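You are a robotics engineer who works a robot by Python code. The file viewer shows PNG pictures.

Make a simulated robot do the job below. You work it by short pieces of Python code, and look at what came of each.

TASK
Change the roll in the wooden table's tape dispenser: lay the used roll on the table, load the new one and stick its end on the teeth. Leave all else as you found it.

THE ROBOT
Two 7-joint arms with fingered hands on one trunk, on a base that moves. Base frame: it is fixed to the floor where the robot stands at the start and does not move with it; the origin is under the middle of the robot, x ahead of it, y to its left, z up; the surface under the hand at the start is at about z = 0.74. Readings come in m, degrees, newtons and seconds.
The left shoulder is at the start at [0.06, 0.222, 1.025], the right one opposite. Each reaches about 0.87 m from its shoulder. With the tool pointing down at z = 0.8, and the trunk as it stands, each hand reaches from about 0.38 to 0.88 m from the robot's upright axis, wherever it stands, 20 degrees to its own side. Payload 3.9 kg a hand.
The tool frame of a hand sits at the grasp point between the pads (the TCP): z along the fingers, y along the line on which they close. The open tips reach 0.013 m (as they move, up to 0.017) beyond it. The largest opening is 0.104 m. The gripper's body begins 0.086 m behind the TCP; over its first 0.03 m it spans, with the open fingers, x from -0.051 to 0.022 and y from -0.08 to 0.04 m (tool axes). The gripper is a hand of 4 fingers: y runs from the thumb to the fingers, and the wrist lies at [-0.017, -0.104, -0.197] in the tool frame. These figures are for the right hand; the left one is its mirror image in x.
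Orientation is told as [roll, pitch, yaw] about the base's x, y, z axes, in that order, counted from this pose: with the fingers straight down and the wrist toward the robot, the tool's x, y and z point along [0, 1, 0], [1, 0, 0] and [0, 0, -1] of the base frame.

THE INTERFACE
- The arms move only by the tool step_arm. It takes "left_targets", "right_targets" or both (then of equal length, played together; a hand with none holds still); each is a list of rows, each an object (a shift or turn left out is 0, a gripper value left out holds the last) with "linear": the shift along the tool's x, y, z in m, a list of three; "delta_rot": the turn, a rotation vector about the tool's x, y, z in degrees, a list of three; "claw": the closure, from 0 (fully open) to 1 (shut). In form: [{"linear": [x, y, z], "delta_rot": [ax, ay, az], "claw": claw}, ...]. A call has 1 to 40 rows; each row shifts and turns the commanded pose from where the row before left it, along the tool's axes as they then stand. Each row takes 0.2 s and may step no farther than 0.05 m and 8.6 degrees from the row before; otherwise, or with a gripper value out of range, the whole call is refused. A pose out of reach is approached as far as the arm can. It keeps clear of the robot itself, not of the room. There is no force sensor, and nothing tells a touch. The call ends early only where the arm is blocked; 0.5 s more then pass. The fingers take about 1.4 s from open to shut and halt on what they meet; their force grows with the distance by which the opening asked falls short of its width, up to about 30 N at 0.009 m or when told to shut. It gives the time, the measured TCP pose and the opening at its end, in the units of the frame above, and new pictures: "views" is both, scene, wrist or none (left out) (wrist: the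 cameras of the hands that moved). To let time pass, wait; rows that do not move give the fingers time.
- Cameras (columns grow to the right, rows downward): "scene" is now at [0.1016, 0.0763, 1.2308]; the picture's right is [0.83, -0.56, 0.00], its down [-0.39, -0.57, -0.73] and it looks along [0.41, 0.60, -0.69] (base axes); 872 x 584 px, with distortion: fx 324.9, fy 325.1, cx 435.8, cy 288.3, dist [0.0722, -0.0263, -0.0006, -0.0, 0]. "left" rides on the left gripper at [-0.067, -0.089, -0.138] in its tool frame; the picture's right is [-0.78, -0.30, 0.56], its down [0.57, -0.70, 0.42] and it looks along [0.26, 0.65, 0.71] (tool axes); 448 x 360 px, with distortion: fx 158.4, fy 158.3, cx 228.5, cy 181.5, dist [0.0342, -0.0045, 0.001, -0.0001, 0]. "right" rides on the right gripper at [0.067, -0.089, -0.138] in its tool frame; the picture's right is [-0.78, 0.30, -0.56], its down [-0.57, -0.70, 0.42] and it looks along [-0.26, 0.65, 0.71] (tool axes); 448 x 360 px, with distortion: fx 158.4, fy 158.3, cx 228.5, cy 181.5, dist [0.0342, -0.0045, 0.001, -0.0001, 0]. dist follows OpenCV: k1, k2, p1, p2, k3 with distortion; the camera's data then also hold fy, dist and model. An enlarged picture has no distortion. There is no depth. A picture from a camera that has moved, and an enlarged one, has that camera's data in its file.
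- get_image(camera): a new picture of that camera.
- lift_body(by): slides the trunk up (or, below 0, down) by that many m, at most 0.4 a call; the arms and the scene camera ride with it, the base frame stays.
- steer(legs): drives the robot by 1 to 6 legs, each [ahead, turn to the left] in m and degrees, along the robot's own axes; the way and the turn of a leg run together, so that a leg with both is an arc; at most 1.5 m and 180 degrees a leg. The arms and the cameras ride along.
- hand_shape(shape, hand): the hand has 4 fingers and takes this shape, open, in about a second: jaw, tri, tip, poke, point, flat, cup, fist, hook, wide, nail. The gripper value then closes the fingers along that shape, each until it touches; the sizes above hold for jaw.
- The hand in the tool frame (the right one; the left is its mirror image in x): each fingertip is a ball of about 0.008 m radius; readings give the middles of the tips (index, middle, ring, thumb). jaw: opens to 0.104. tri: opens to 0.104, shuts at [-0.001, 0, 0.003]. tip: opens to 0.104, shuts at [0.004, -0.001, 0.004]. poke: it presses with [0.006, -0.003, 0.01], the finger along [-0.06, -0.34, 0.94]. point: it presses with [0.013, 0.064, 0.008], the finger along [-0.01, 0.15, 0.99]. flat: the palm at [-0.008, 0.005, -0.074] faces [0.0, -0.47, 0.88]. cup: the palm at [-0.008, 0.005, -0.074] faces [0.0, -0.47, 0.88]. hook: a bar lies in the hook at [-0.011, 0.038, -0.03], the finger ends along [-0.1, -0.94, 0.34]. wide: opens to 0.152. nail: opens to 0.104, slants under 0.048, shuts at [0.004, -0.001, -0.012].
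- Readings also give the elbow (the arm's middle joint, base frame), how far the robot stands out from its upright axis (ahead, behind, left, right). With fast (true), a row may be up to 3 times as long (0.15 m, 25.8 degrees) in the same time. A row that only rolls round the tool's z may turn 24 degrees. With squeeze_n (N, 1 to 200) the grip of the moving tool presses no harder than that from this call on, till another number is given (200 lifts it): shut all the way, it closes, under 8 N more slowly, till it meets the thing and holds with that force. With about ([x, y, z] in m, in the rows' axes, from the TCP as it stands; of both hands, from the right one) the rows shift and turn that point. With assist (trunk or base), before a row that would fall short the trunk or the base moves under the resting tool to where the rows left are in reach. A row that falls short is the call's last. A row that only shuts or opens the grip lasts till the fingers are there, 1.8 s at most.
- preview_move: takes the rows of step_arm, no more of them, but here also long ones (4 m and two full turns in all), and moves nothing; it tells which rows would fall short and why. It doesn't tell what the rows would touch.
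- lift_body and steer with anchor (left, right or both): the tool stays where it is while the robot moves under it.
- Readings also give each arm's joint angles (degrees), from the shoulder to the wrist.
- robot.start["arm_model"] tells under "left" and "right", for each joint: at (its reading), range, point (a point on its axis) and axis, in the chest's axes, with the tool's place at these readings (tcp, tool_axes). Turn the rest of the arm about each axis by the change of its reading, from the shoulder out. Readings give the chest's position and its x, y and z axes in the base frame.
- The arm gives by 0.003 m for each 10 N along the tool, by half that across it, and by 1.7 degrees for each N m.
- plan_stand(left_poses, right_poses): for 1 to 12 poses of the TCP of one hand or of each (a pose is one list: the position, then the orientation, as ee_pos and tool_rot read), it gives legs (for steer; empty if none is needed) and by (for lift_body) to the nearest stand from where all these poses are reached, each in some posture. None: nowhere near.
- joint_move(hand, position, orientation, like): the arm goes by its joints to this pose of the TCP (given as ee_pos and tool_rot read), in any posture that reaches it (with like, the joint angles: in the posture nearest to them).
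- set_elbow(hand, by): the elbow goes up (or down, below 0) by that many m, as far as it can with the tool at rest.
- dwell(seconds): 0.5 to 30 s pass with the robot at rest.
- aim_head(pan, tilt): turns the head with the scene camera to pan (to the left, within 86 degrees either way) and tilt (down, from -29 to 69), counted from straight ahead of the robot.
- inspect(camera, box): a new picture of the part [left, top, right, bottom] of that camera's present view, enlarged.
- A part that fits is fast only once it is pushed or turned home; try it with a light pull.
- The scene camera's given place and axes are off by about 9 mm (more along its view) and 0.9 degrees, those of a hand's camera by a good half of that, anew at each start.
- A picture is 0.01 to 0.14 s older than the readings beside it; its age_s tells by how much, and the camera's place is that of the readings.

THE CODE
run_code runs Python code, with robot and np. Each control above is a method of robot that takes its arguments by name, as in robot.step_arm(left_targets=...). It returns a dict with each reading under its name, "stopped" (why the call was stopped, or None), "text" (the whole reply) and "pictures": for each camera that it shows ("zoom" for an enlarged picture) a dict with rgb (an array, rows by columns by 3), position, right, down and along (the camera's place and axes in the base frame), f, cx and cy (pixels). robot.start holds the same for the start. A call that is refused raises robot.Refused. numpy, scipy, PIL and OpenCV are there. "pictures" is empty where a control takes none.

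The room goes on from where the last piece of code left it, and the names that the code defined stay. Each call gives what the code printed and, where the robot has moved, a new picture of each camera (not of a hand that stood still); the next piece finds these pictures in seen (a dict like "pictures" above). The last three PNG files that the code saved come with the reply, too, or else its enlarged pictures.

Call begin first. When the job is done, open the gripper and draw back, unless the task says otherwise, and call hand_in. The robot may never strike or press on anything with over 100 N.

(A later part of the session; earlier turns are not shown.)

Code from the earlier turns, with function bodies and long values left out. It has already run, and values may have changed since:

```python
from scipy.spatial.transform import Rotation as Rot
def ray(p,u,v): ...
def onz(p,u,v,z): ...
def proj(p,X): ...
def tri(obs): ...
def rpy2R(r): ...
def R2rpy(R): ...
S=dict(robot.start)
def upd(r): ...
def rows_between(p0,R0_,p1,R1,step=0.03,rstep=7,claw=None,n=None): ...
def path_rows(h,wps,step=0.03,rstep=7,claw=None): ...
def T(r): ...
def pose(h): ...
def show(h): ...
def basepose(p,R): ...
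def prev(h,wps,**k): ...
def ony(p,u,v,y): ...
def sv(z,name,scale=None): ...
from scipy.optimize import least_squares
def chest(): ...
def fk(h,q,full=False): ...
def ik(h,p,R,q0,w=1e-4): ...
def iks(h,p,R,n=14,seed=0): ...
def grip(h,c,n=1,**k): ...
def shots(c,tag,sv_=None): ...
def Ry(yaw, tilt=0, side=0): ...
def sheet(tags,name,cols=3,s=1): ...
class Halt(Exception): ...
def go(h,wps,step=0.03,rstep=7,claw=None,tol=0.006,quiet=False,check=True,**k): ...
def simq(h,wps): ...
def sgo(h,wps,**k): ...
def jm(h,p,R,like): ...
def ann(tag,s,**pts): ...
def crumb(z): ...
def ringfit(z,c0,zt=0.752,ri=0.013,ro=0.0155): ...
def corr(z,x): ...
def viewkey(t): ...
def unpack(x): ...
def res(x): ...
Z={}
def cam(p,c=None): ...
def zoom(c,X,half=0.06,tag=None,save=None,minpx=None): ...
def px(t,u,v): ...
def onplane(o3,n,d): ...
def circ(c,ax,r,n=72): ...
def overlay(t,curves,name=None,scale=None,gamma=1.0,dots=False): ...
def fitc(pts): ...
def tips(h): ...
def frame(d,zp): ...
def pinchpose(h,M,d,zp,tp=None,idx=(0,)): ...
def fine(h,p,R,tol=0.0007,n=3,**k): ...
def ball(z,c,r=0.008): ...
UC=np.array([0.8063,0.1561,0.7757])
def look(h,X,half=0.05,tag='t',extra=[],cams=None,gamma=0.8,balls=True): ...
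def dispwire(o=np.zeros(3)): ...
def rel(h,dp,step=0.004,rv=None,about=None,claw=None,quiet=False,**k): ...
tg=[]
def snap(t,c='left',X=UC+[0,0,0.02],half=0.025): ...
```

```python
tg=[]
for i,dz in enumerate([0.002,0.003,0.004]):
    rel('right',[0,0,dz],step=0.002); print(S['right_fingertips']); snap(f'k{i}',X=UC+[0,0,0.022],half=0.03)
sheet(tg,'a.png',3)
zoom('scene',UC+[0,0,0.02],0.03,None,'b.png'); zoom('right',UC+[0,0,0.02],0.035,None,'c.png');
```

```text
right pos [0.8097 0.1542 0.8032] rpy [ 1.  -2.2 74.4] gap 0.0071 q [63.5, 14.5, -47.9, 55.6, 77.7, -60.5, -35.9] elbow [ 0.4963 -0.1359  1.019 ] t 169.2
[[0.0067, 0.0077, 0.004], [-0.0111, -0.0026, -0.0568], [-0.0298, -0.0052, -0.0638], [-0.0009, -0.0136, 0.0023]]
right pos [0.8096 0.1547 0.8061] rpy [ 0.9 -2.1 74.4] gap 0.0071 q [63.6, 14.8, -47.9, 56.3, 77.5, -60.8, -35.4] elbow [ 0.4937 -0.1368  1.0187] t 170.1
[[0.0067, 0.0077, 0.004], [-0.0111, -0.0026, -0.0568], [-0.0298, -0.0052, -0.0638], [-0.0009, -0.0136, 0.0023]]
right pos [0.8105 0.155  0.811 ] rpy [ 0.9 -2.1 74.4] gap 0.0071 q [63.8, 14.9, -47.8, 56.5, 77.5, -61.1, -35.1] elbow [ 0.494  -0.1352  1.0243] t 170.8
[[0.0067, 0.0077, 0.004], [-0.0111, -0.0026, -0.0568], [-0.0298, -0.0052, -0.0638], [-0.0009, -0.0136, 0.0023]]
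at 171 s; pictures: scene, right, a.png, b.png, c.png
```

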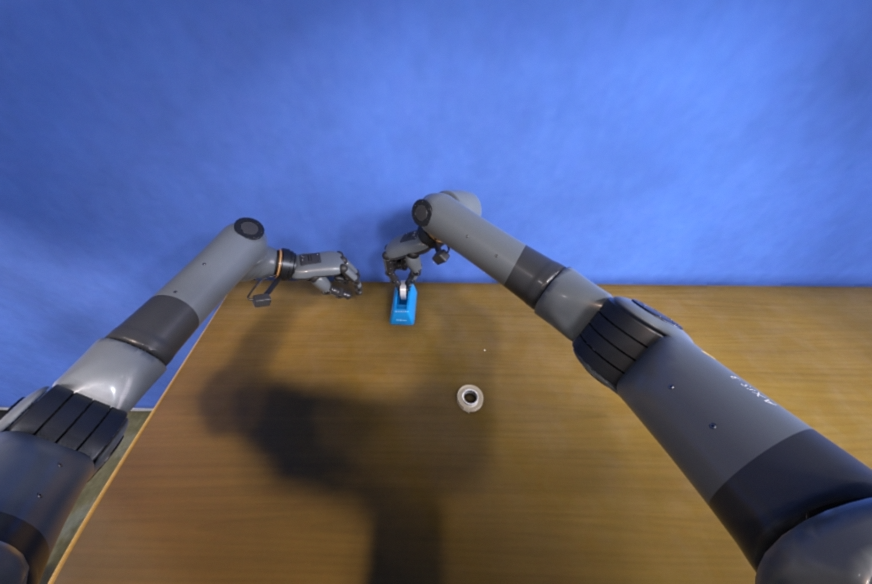

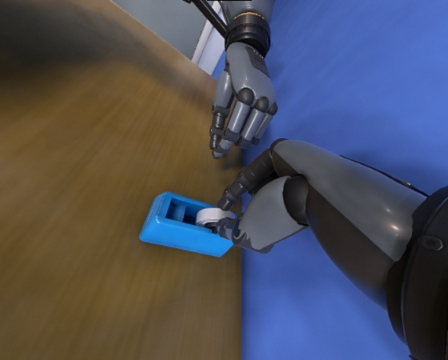

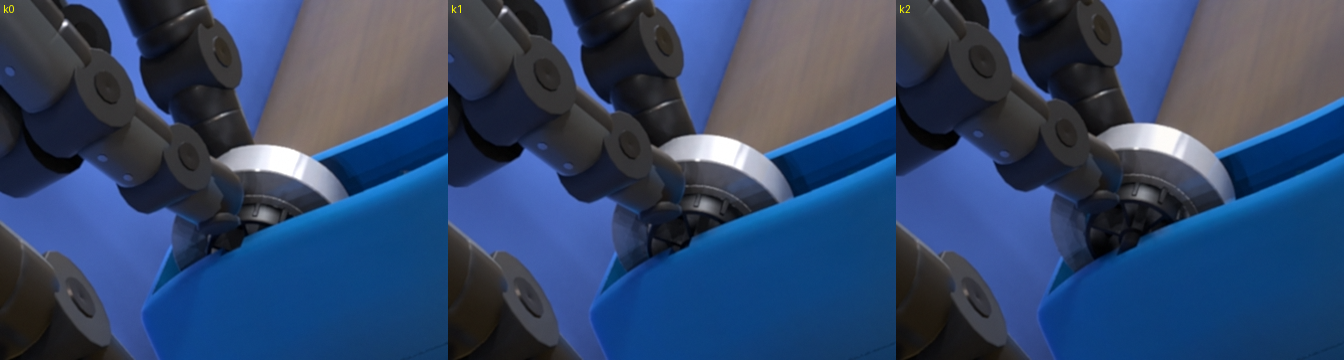

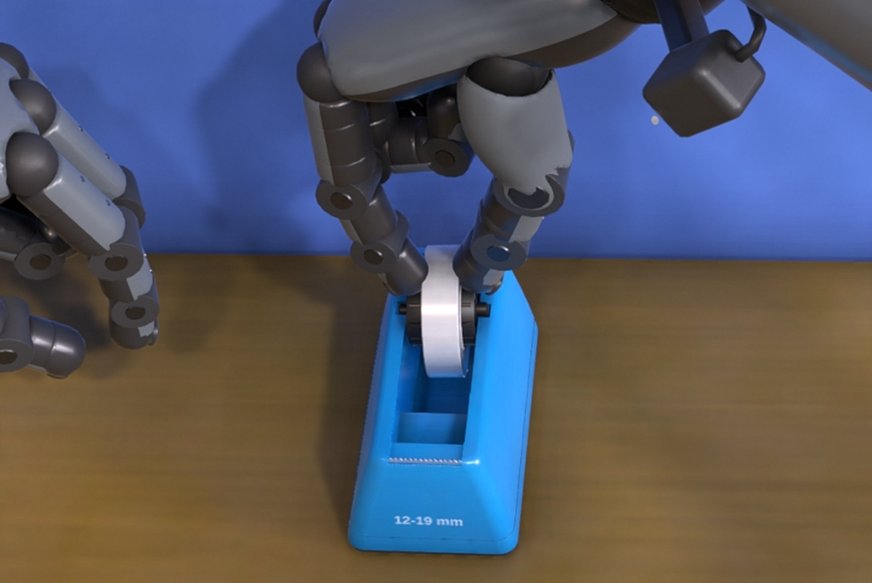

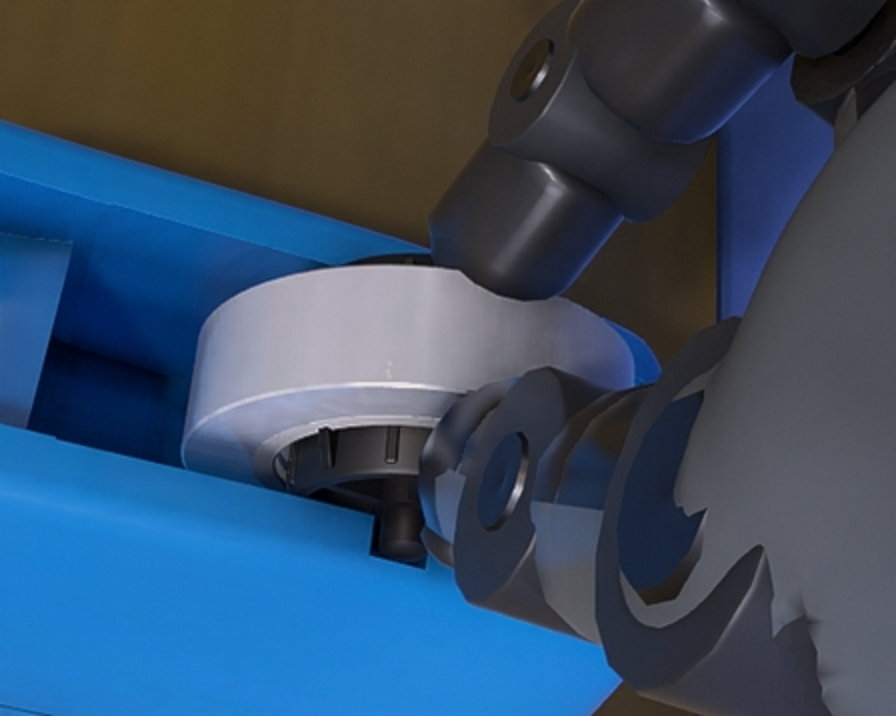

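```python
rel('right',[0,0,0.03],step=0.005); print(S['right_fingertips'])
c=UC+[0,-0.002,0.042]
zoom('left',c,0.035,'u1l','a.png');zoom('scene',c,0.03,'u1s','b.png'); zoom('right',c,0.035,'u1r','c.png');
```

```text
right pos [0.8119 0.1545 0.8405] rpy [ 0.9 -2.1 74.4] gap 0.0071 q [65.1, 16.5, -46.6, 59.6, 77.5, -63.6, -32.6] elbow [ 0.4988 -0.1428  1.0289] t 172.4
[[0.0063, 0.0076, 0.0034], [-0.0111, -0.0026, -0.0568], [-0.0298, -0.0052, -0.0638], [-0.0009, -0.0136, 0.0023]]
at 172 s; pictures: scene, right, a.png, b.png, c.png
```

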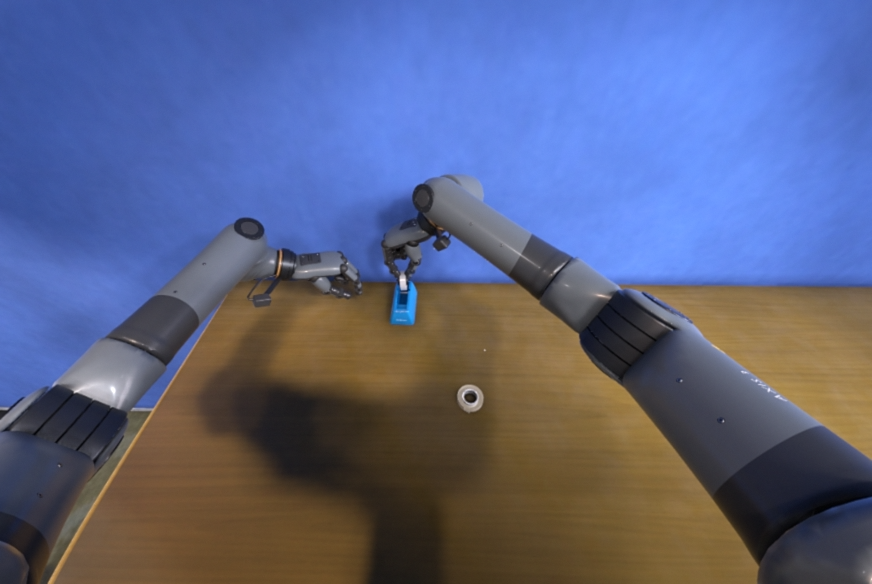

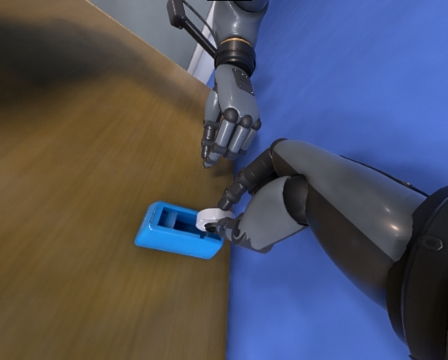

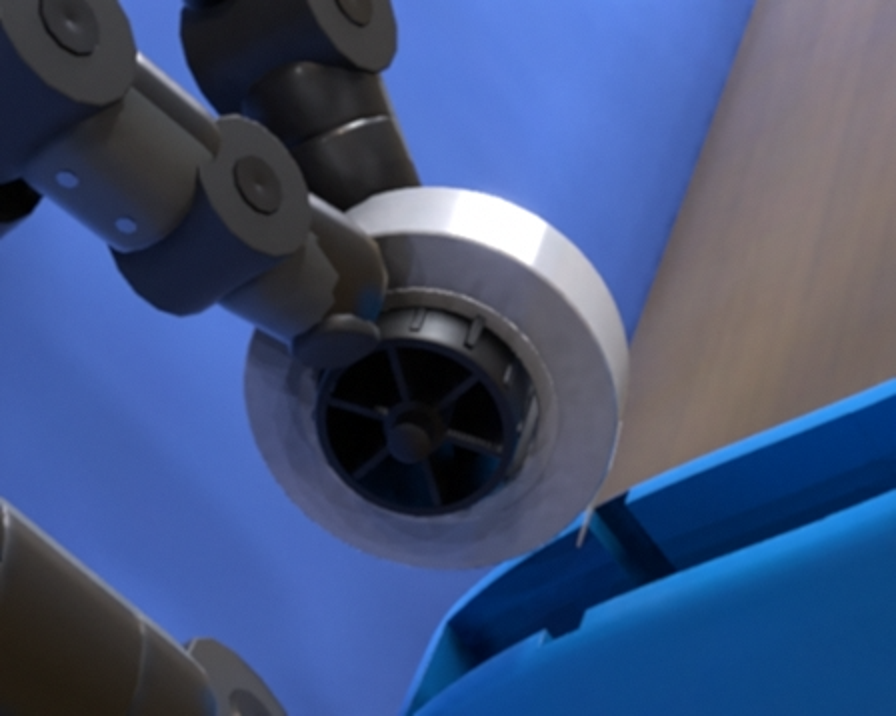

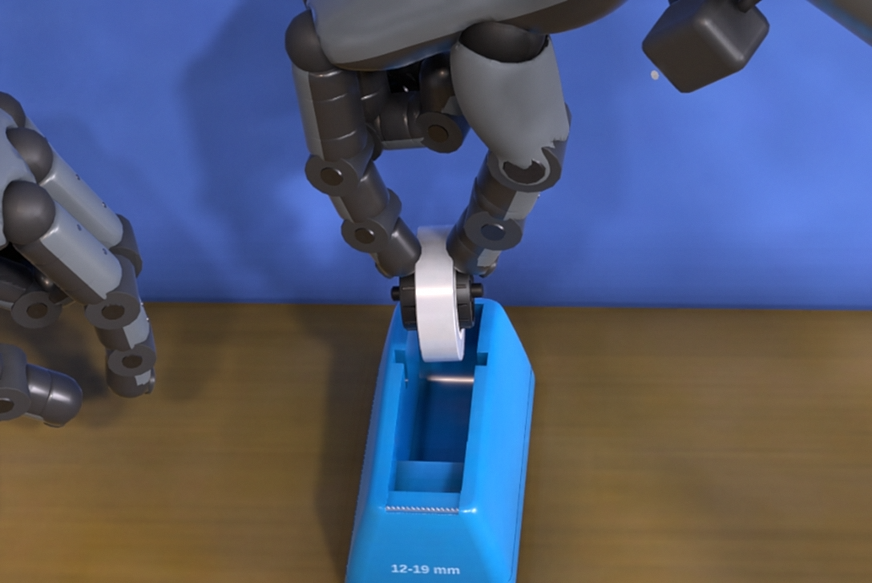

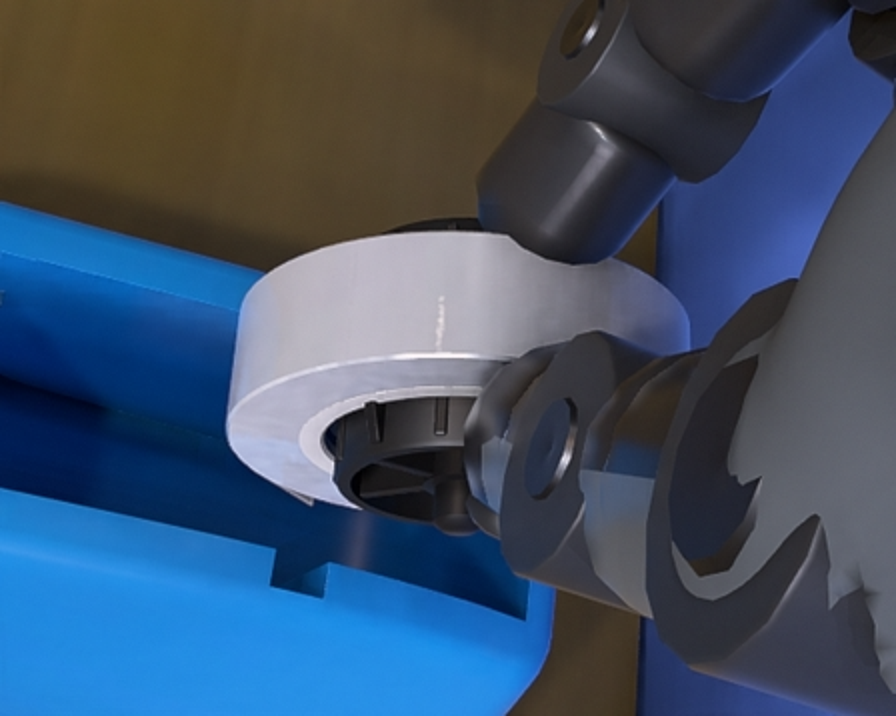

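```python
p,R=pose('right')
sgo('right',[([0.76,0.12,0.85],R),([0.64,0.08,0.86],R)],step=0.015)
def Rzy(z,y): return frame(np.array(y,float)-np.array(z)*(np.dot(y,z)/np.dot(z,z)),np.array(z,float)/np.linalg.norm(z))
for tl in (0,20,35):
    RL=Rzy([0,-np.cos(np.radians(tl)),-np.sin(np.radians(tl))],[1,0,0])
    o=simq('left',[([0.66,0.24,0.88],RL),([0.635,0.08,0.84],RL)]); q,e=o[-1]; print(tl,np.round(q),e,max(q[3] for q,e in o)); print(fk('left',q,True)[2][3:])
```

```text
right pos [0.6377 0.0799 0.8595] rpy [ 0.8 -2.2 74.4] gap 0.0071 q [40.3, 44.3, -44.3, 118.5, 68.9, -66.9, -7.9] elbow [ 0.414  -0.3052  0.9813] t 175.7
0 [  8.  45. -35. 112. 136. -11.  -5.] 3.644832244691571e-06 112.10675295127795
[[0.2702 0.4946 0.9131]
 [0.3637 0.4358 0.8886]
 [0.5305 0.2765 0.8232]
 [0.5636 0.2326 0.8232]]
20 [ -0.  35. -33. 122.  45. -27.  61.] 9.986064485689558e-06 124.05040417770016
[[0.2314 0.4542 0.8761]
 [0.3224 0.3873 0.8691]
 [0.5305 0.2704 0.8914]
 [0.5636 0.2292 0.8764]]
35 [  2.  31. -33. 125.  30. -44.  65.] 6.03797310004719e-06 127.90904406921464
[[0.2428 0.4374 0.8678]
 [0.3311 0.3668 0.8742]
 [0.5305 0.2506 0.9389]
 [0.5636 0.2146 0.9138]]
at 176 s; pictures: scene, right
```

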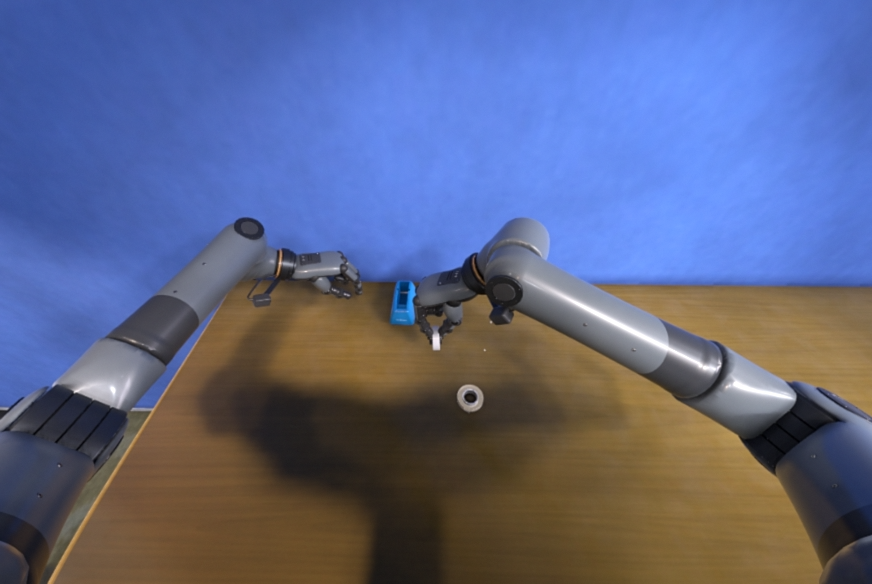

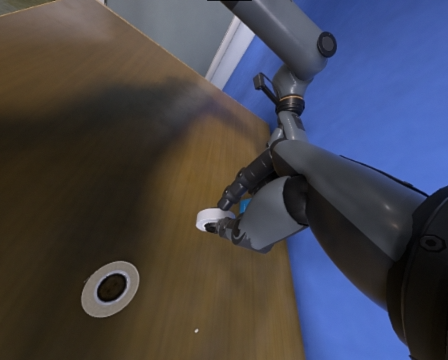

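```python
a,ea=tri([px('u1l',408,442),px('u1s',393,294)]); b,eb=tri([px('u1r',453,520),px('u1s',482,291)]); print(a,ea,b,eb,np.linalg.norm(a-b))
def model(c,ax,R=0.0218,hub=0.0,roll=True,withhub=True):
    ax=np.array(ax,float)/np.linalg.norm(ax); c=np.array(c,float); cv=[]
    if roll: cv+=[(circ(c+s*0.006*ax,ax,R),(255,0,0)) for s in(-1,1)]+[(circ(c+s*0.006*ax,ax,0.0128,48),(0,255,255)) for s in(-1,1)]
    if withhub: cv+=[(circ(c+(hub+s*HL)*ax,ax,HR,48),(0,255,0)) for s in(-1,1)]+[(circ(c+(hub+s*PL)*ax,ax,0.0023,31),(255,255,0)) for s in(-1,1)]
    return cv
HL=0.0105;HR=0.0115;PL=np.linalg.norm(a-b)/2
c=(a+b)/2; ax=(a-b)/np.linalg.norm(a-b); print(c,ax)
for t,n in(('u1l','a.png'),('u1s','b.png'),('u1r','c.png')): overlay(t,model(c,ax),n,gamma=0.6)
```

```text
[0.8083 0.1688 0.8168] [0.00033812610241031467, 0.0003381261024106979] [0.8071 0.1393 0.8192] [0.0002702541419273617, 0.0002702541419272925] 0.029565134251327084
[0.8077 0.1541 0.818 ] [ 0.0416  0.9958 -0.0813]
at 176 s; pictures: a.png, b.png, c.png
```

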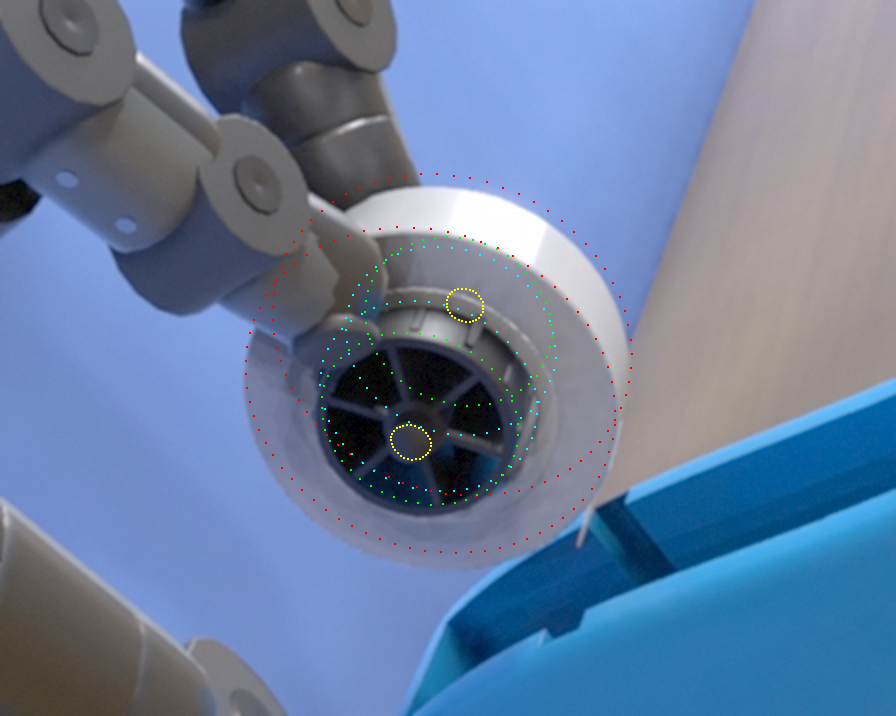

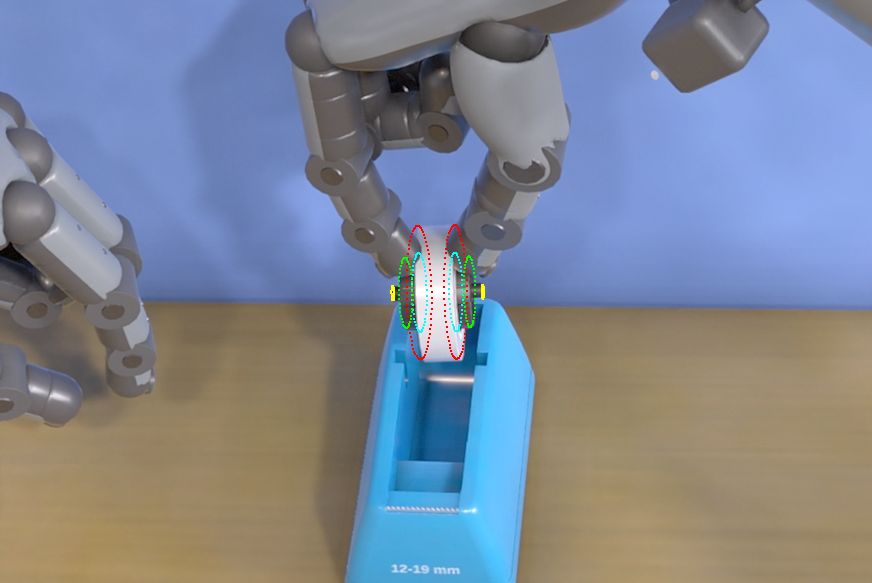

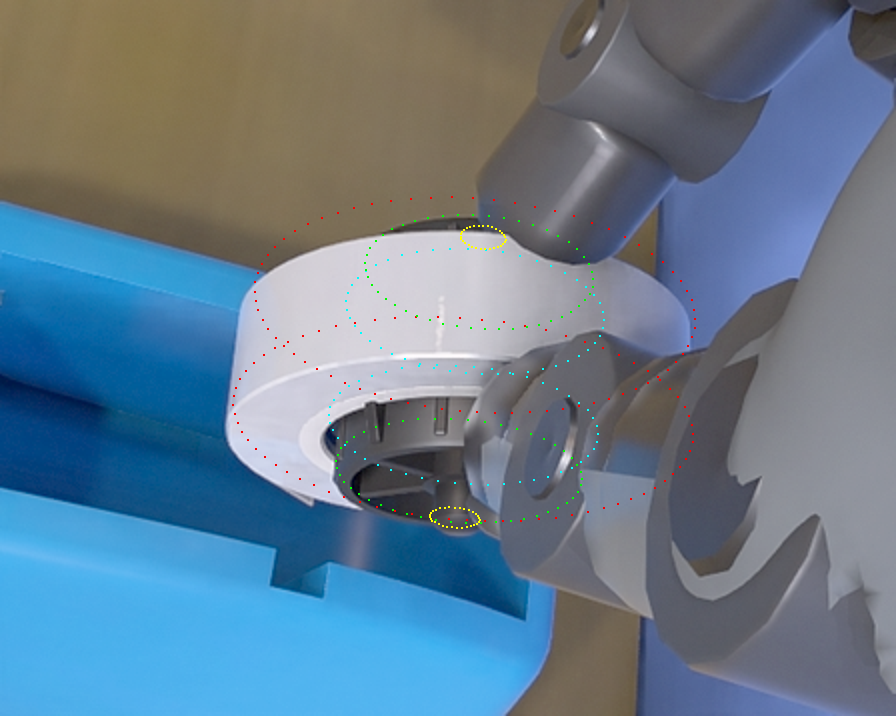

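```python
def cres(z,pts,c,ax,r):
    s=2 if z['rgb'].shape[1]<500 else 1
    uv=(proj(z,circ(c,ax,r,120))+0.5)*s-0.5; A=uv[:-1]; D=uv[1:]-uv[:-1]; out=[]
    for q in np.array(pts,float):
        t=np.clip(((q-A)*D).sum(1)/(D*D).sum(1),0,1); e=q-(A+t[:,None]*D); i=np.argmin((e*e).sum(1))
        out.append(np.sign(D[i,0]*e[i,1]-D[i,1]*e[i,0])*np.linalg.norm(e[i]))
    return out
def fitroll(obs,c0,ax0,par,free=(),pts=(),vs=0.0005,prior=None,verbose=True):
    # obs: (tag, offset fn(par), radius fn(par), points); pts: (tag, offset fn, (u,v)) points on the axis
    ax0=np.array(ax0,float)/np.linalg.norm(ax0); e1=np.cross(ax0,[0.3,0.5,0.8]); e1/=np.linalg.norm(e1); e2=np.cross(ax0,e1)
    tags=sorted({o[0] for o in list(obs)+list(pts)})
    def up(x):
        ax=ax0+x[3]*e1*0.02+x[4]*e2*0.02; ax/=np.linalg.norm(ax); p=dict(par)
        for i,k in enumerate(free): p[k]=par[k]+x[5+i]*1e-3
        return np.array(c0)+x[:3]*1e-3,ax,p,{t:x[5+len(free)+3*i:8+len(free)+3*i]*1e-3 for i,t in enumerate(tags)}
    def f(x):
        c,ax,p,sh=up(x); r=[]
        for t,o,rad,P_ in obs: r+=[v/1.5 for v in cres(Z[t],P_,c+sh[t]+eval(o,{},p)*ax,ax,eval(rad,{},p))]
        for t,o,uv in pts:
            z,u,v=px(t,*uv); r+=list((proj(z,c+sh[t]+eval(o,{},p)*ax)[0]-[u,v])/0.8)
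        for t in tags: r+=list(sh[t]/vs)
        r+=list(x[:3]/20)+list(x[3:5]/(prior or 20))
        return np.array(r)
    s=least_squares(f,np.zeros(5+len(free)+3*len(tags)),loss='soft_l1',f_scale=2,diff_step=None,x_scale=1.0,max_nfev=40)
    c,ax,p,sh=up(s.x); sd=np.sqrt(np.diag(np.linalg.pinv(s.jac.T@s.jac)))
    if verbose: print('c',c,'ax',ax,{k:round(p[k]*1e3,2) for k in free},'rms',np.sqrt(np.mean(s.fun**2)).round(2),'sd',np.round(sd[:5+len(free)],2),{t:np.round(v*1e3,1) for t,v in sh.items()})
    return c,ax,p
PAR=dict(R=0.0218,w=0.006,hub=0.0,HL=0.0105,HR=0.0115,PL=0.0148,ri=0.0128)
obs=[('u1l','w','R',[(400,234),(450,233),(520,257),(590,330),(617,420),(590,505),(520,556),(450,570),(350,550),(280,480),(246,390)]),
('u1l','-w','R',[(400,188),(450,187),(520,205),(580,255),(620,325)]),
('u1l','hub+HL','HR',[(400,338),(450,348),(500,385),(517,440),(490,495),(430,515),(360,495),(318,420)]),
('u1r','-w','R',[(228,420),(250,392),(300,370),(370,356),(450,353),(490,360),(240,455),(290,490)]),
('u1r','w','R',[(245,298),(290,262),(350,240),(420,232),(480,233),(640,272),(680,310)]),
('u1r','hub-HL','HR',[(334,475),(360,455),(410,446),(345,500),(400,520)]),
('u1r','hub+HL','HR',[(400,227),(430,219),(465,217)])]
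pts=[('u1l','hub+PL',(408,442)),('u1s','hub+PL',(393,294)),('u1r','hub-PL',(453,522)),('u1s','hub-PL',(482,291))]
c,ax,pp=fitroll(obs,c,ax,PAR,('R','w','hub','HL','HR','PL'),pts)
HL,HR,PL=pp['HL'],pp['HR'],pp['PL']
for t,n in(('u1l','a.png'),('u1s','b.png'),('u1r','c.png')): overlay(t,model(c,ax,pp['R'],pp['hub']),n,gamma=0.6)
pR,RR=Z['u1r']['R']; inR=(RR.T@(c-pR),RR.T@ax); print(inR)
```

```text
c [0.8086 0.1533 0.8167] ax [-0.0382  0.9989 -0.0274] {'R': np.float64(21.84), 'w': np.float64(5.81), 'hub': np.float64(0.92), 'HL': np.float64(11.04), 'HR': np.float64(11.54), 'PL': np.float64(14.36)} rms 1.35 sd [0.49 0.36 0.43 0.25 0.22 0.08 0.06 0.09 0.07 0.07 0.13] {'u1l': array([0.6, 0.1, 0. ]), 'u1r': array([-0.9, -0.1, -0.2]), 'u1s': array([0.2, 0.1, 0.2])}
(array([ 0.0024, -0.0029,  0.0238]), array([0.3044, 0.9502, 0.0671]))
at 176 s; pictures: a.png, b.png, c.png
```

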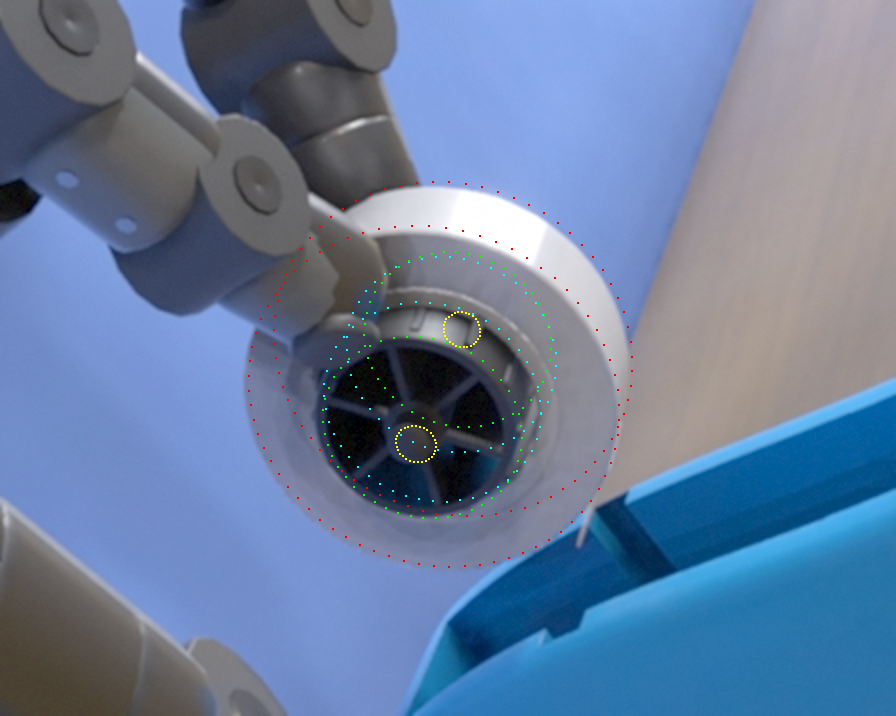

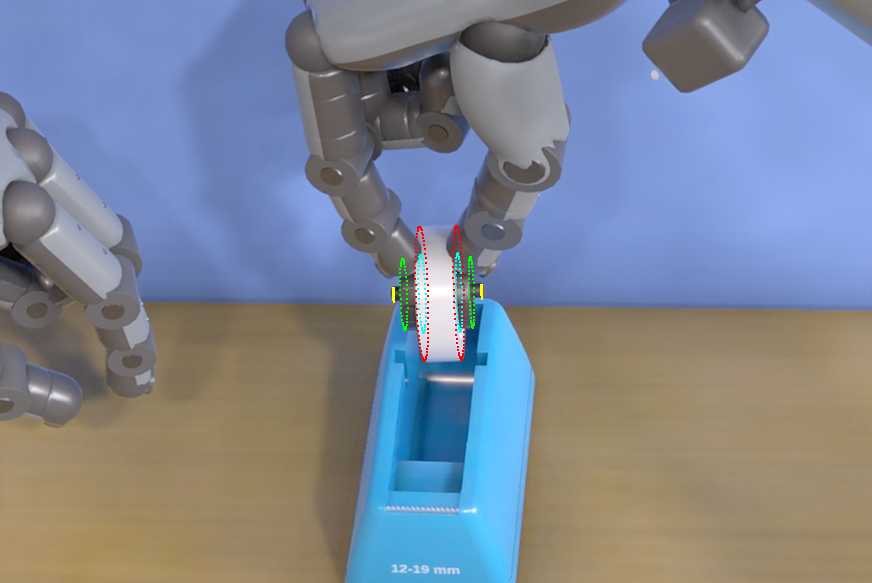

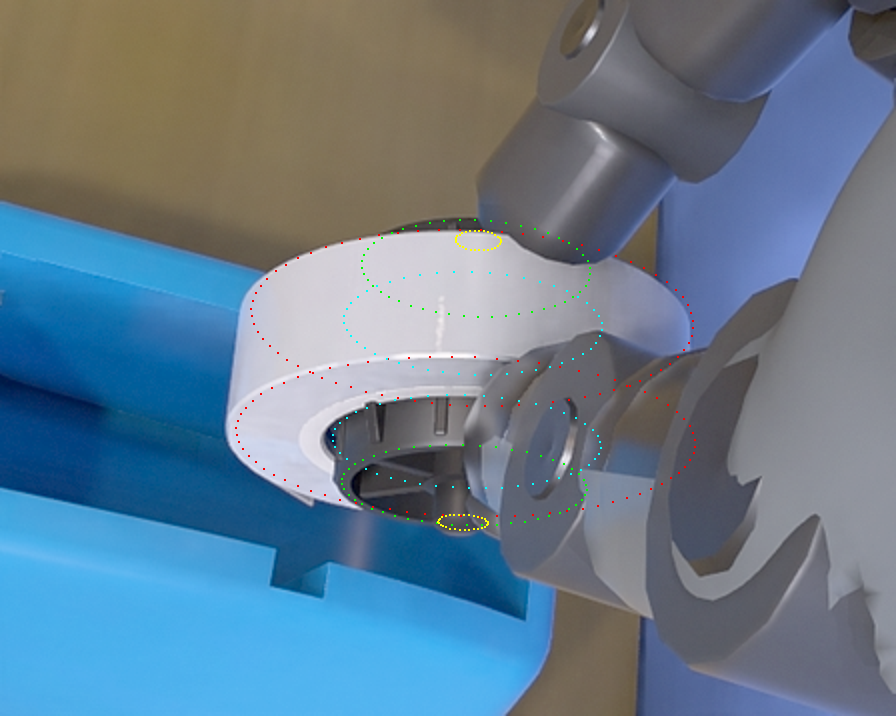

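```python
def held(h,inh):
    p,R=pose(h); return p+R@inh[0],R@inh[1]
c,ax=held('right',inR); print(c,ax)
axT=np.array([0,np.cos(np.radians(25)),np.sin(np.radians(25))]); cT=np.array([0.65,0.08,0.84])
def align(a,b):
    v=np.cross(a,b); return Rot.from_rotvec(v/max(1e-9,np.linalg.norm(v))*np.arctan2(np.linalg.norm(v),a@b)).as_matrix()
p,R=pose('right'); R1=align(ax,axT)@R; p1=cT-R1@inR[0]
sgo('right',[(p1,R1)],step=0.015,rstep=4)
rel('left',[-0.04,0.02,0.07],step=0.03)
upd(robot.hand_shape(shape='tri',hand='left')); grip('left',0.47,squeeze_n=15); print(S['left_finger_gap'],S['left_fingertips'])
c,ax=held('right',inR); RL=Rzy(-ax,[1,0,0]); pL=c-RL@np.array([0.001,0.0015,0.006])
sgo('left',[(pL+0.12*ax,RL),(pL+0.06*ax,RL)])
```

```text
[0.6344 0.0787 0.8357] [-0.0381  0.9989 -0.0263]
right pos [0.6528 0.0705 0.862 ] rpy [  9.9 -27.2  69.9] gap 0.0071 q [25.4, 44.7, -30.8, 114.3, 90.0, -50.4, -29.2] elbow [ 0.3557 -0.3228  0.9413] t 177.8
left pos [0.7574 0.291  0.8579] rpy [ -0.2 -25.  -69.6] gap 0.0109 q [30.6, 53.5, -20.5, 87.9, 110.1, -62.2, -58.8] elbow [0.3628 0.5175 0.9928] t 179.0
0.0544 [[-0.0095, 0.0355, 0.0031], [0.0113, 0.0357, 0.004], [0.0301, -0.0074, -0.0541], [-0.0002, -0.0376, 0.0029]]
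left pos [0.6497 0.1403 0.8706] rpy [-65.2  -0.2   0.1] gap 0.0547 q [5.9, 54.8, -34.1, 125.9, 48.7, -21.4, 72.2] elbow [0.2595 0.5278 0.9494] t 185.4
at 185 s; pictures: scene, right, left
```

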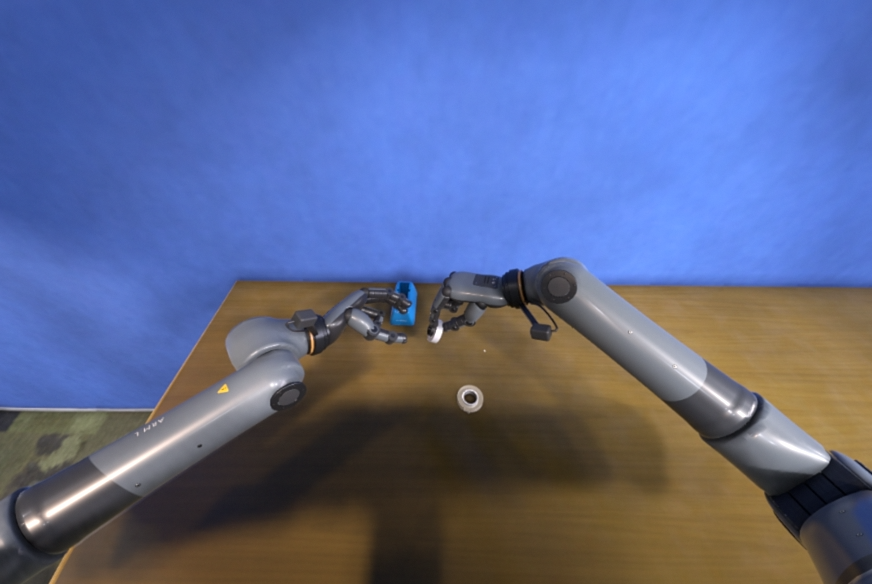

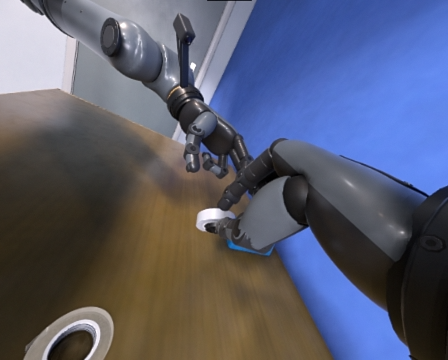

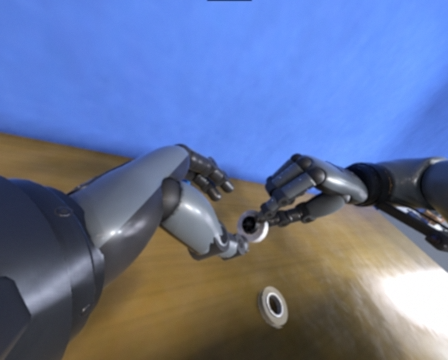

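```python
sgo('left',[(pL+0.018*ax,RL)],step=0.01)
c,ax=held('right',inR)
look('left',c,0.045,tag='h1',extra=model(c,ax,0.0218,0.0009),cams=['left','right','scene'])
```

```text
left pos [0.6466 0.1015 0.8494] rpy [-65.2  -0.2   0.1] gap 0.0547 q [5.4, 44.7, -37.0, 123.0, 39.5, -24.8, 72.8] elbow [0.2593 0.4933 0.9082] t 186.9
at 187 s; pictures: scene, left, a.png, b.png, c.png
```

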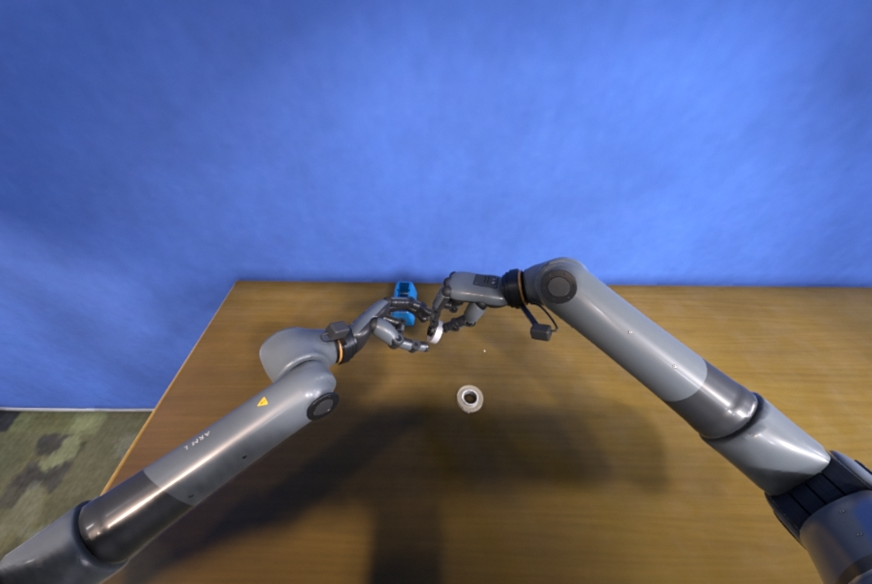

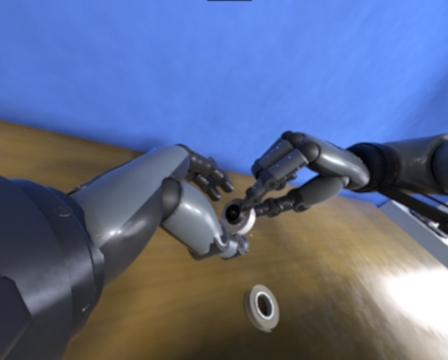

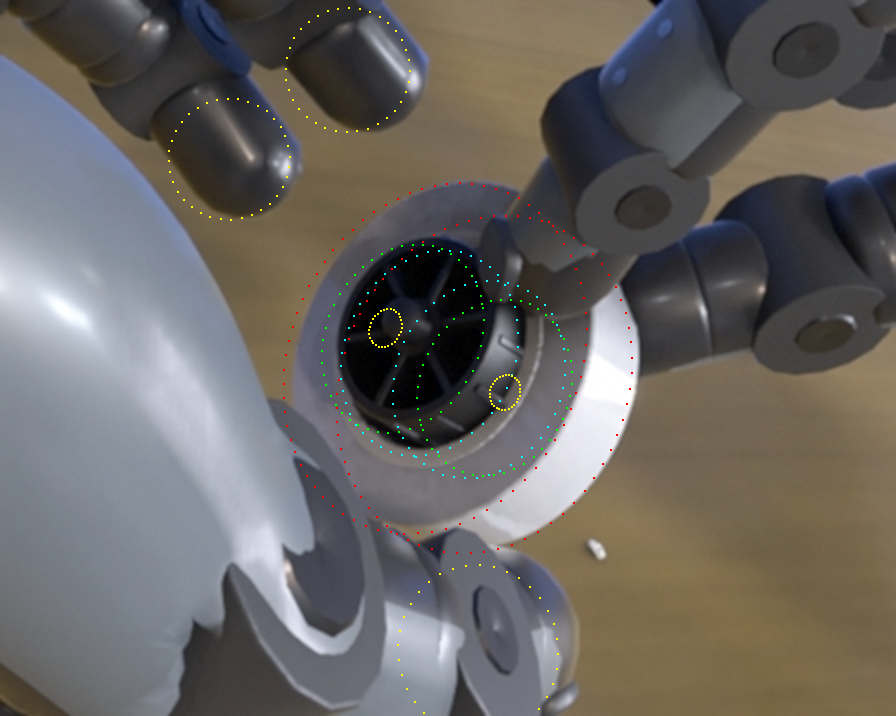

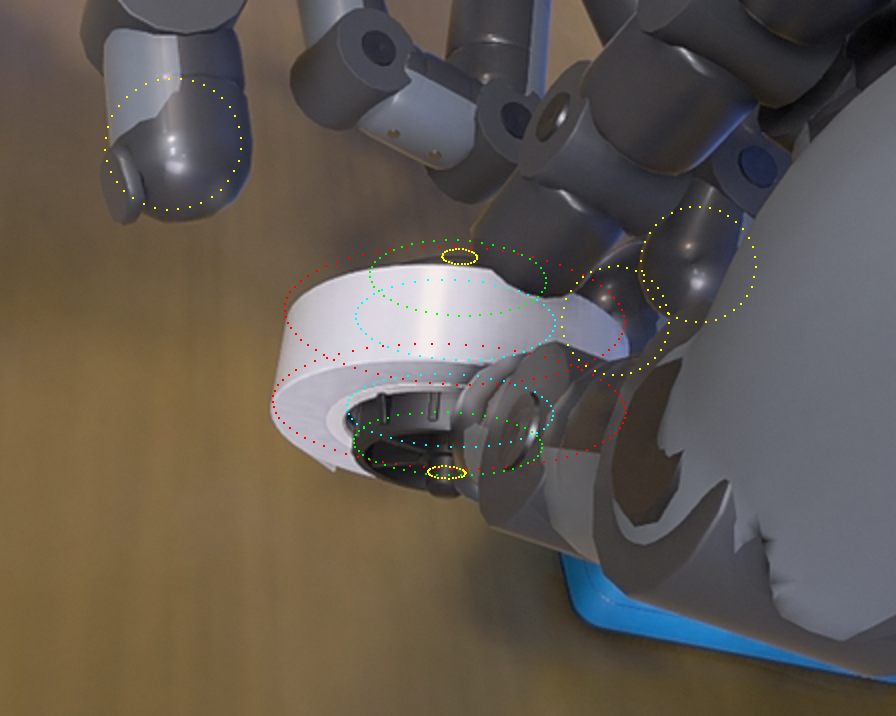

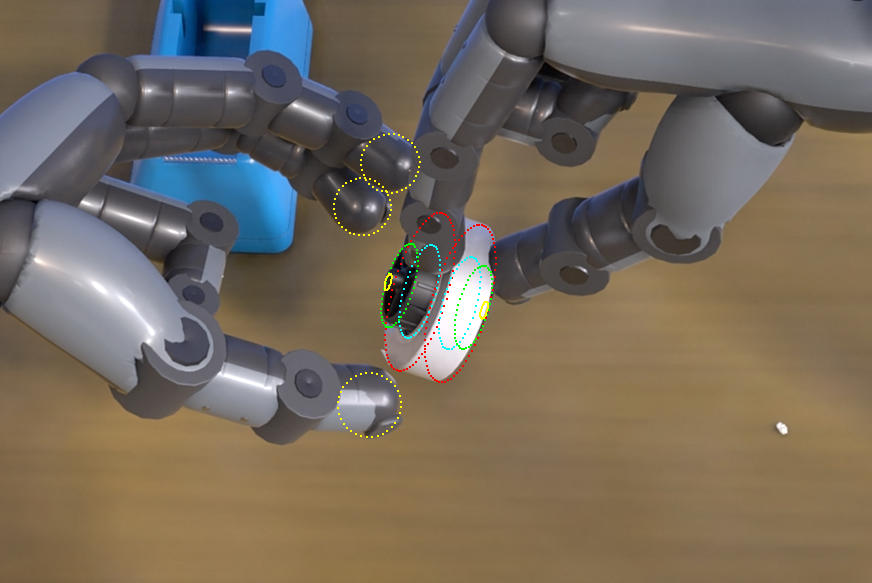

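```python
p,R=pose('left'); print(R.T@(c-p))
rel('left',pL-p,step=0.005); p,R=pose('left'); print(R.T@(c-p))
look('left',c,0.045,tag='h2',extra=[],cams=['left','right','scene'],balls=False)
```

```text
[-0.0004  0.0025  0.0225]
left pos [0.6465 0.0853 0.8435] rpy [-65.2  -0.2   0.1] gap 0.0547 q [5.7, 41.1, -38.1, 121.4, 36.5, -25.8, 72.8] elbow [0.2567 0.4821 0.9007] t 188.0
[0.0011 0.0026 0.0053]
at 188 s; pictures: scene, left, a.png, b.png, c.png
```

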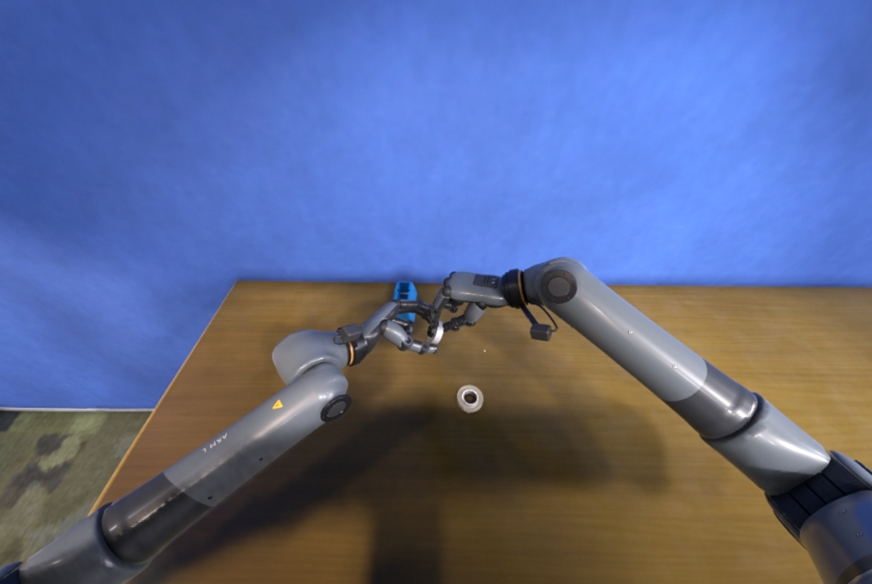

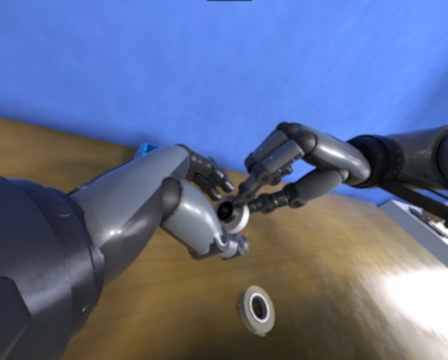

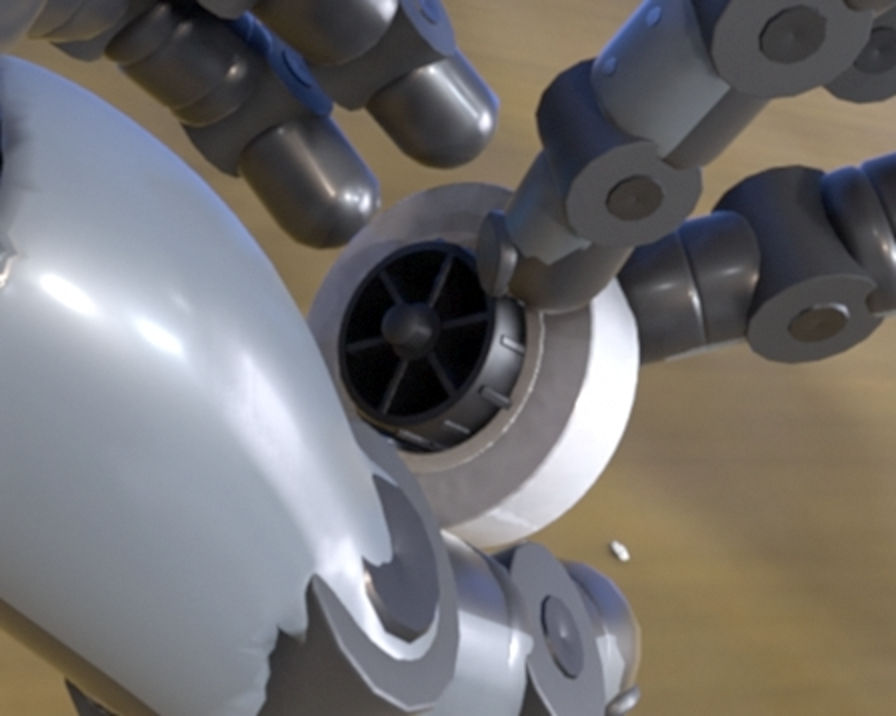

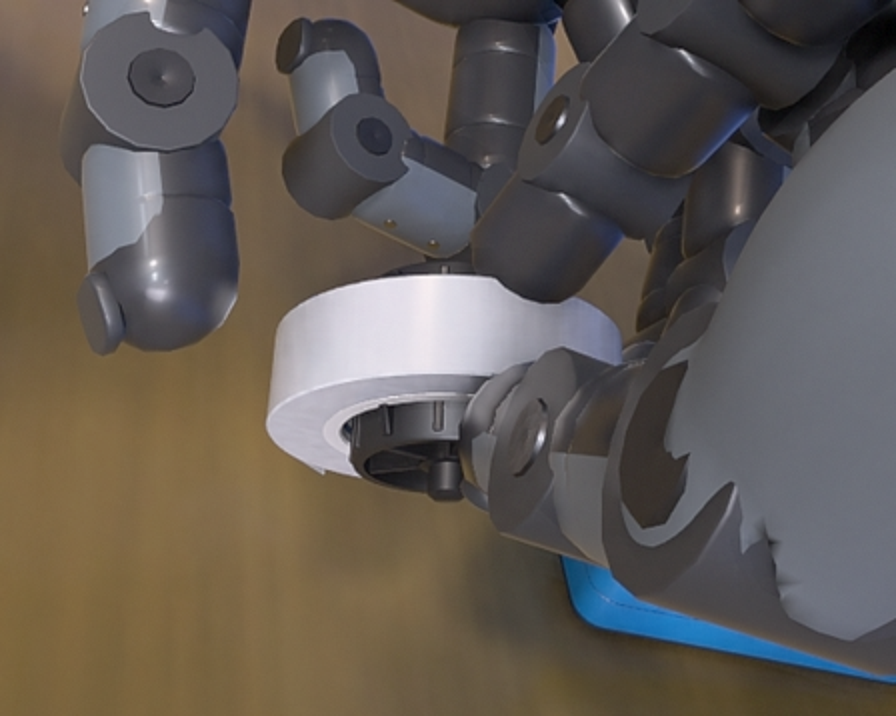

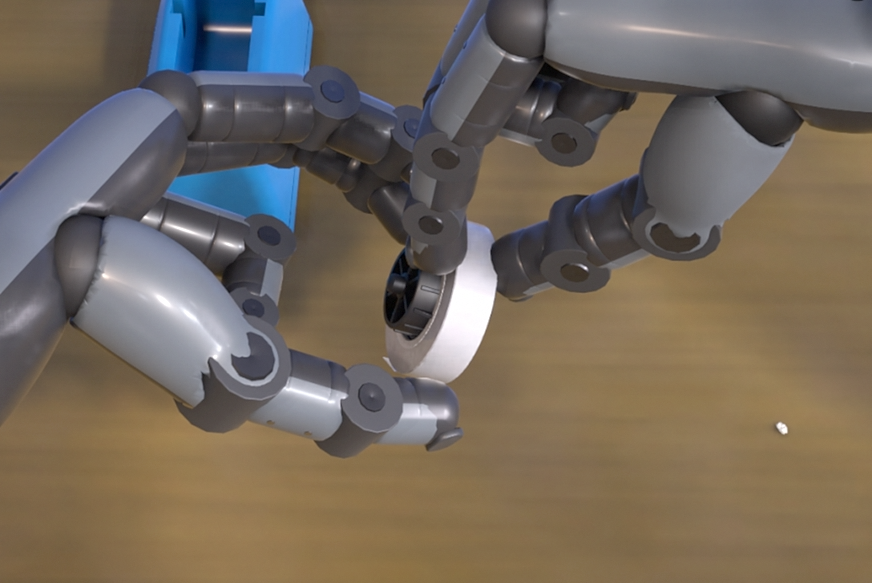

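```python
PAR=dict(R=0.0218,w=0.0059,hub=0.0009,HL=0.011,HR=0.0115,PL=0.0144,ri=0.0128)
obs=[('h2_l','w','R',[(440,185),(380,215),(330,275),(310,320),(592,305),(585,380),(545,460),(490,510),(450,530)]),
('h2_l','-w','R',[(625,295),(638,365),(615,440),(570,505),(510,543)]),
('h2_l','hub+HL','HR',[(430,242),(380,262),(345,315),(340,365),(365,410),(400,422),(450,405),(490,350)]),
('h2_r','-w','R',[(267,425),(290,395),(340,381),(400,375),(470,375),(290,455),(340,474)]),
('h2_r','w','R',[(280,320),(320,293),(380,279),(450,275),(600,315),(620,335)]),
('h2_r','hub-HL','HR',[(351,462),(380,448),(430,443),(375,482),(410,490)])]
pts=[('h2_l','hub+PL',(398,320)),('h2_s','hub+PL',(389,282)),('h2_r','hub-PL',(444,495))]
c2,ax2,pp=fitroll(obs,c,ax,PAR,('hub',),pts)
th,e=tri([px('h2_r',163,278),px('h2_s',428,408),px('h2_l',572,630)]); print(th,e,tips('left')[3])
for q in list(tips('left')[[0,1,3]])+[th]: d=q-c2; print('axial',d@ax2,'radial',np.linalg.norm(d-(d@ax2)*ax2))
p,R=pose('left'); print(R.T@(c2-p),R.T@ax2)
```

```text
c [0.6501 0.0792 0.839 ] ax [-0.0274  0.8976  0.4399] {'hub': np.float64(0.84)} rms 1.52 sd [0.48 0.47 0.47 0.25 0.3  0.12] {'h2_l': array([ 0.8, -0.7,  0.5]), 'h2_r': array([-1. , -0.2, -0.7]), 'h2_s': array([0.1, 1.4, 0.1])}
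[0.6112 0.0821 0.8435] [0.0017355466107519492, 0.001618321587493917, 0.001614423921167411] [0.6089 0.0825 0.8423]
axial 0.003818453683242211 radial 0.033819626441175435
axial 0.0024381101234048175 radial 0.03365169769005264
axial 0.0055835817730353265 radial 0.0411012097884687
axial 0.005648749089076918 radial 0.038934268060872974
[0.0015 0.0036 0.0074] [-0.0229 -0.0243 -0.9994]
at 188 s; pictures: none, as the robot has not moved
```

```python
rel('left',-0.0025*ax2+[0.003,0,0])
grip('left',1.0,squeeze_n=12); upd(robot.dwell(seconds=0.5)); show('left'); print(S['left_fingertips'],S['right_finger_gap'])
look('left',c,0.045,tag='h3',extra=[],cams=['left','right','scene'],balls=False)
```

```text
left pos [0.6503 0.0815 0.8424] rpy [-65.2  -0.2   0.1] gap 0.0547 q [6.3, 40.4, -38.4, 120.6, 36.4, -25.9, 72.8] elbow [0.2609 0.4753 0.8972] t 188.5
left pos [0.6501 0.0817 0.8426] rpy [-65.1  -0.2   0.3] gap 0.0369 q [6.3, 40.3, -38.4, 120.6, 36.4, -25.9, 72.8] elbow [0.2609 0.4753 0.8972] t 190.5
[[-0.0086, 0.0257, 0.0039], [0.0113, 0.0261, 0.0048], [0.0294, -0.0059, -0.062], [0.0, -0.0277, 0.0034]] 0.0058
at 191 s; pictures: scene, left, a.png, b.png, c.png
```

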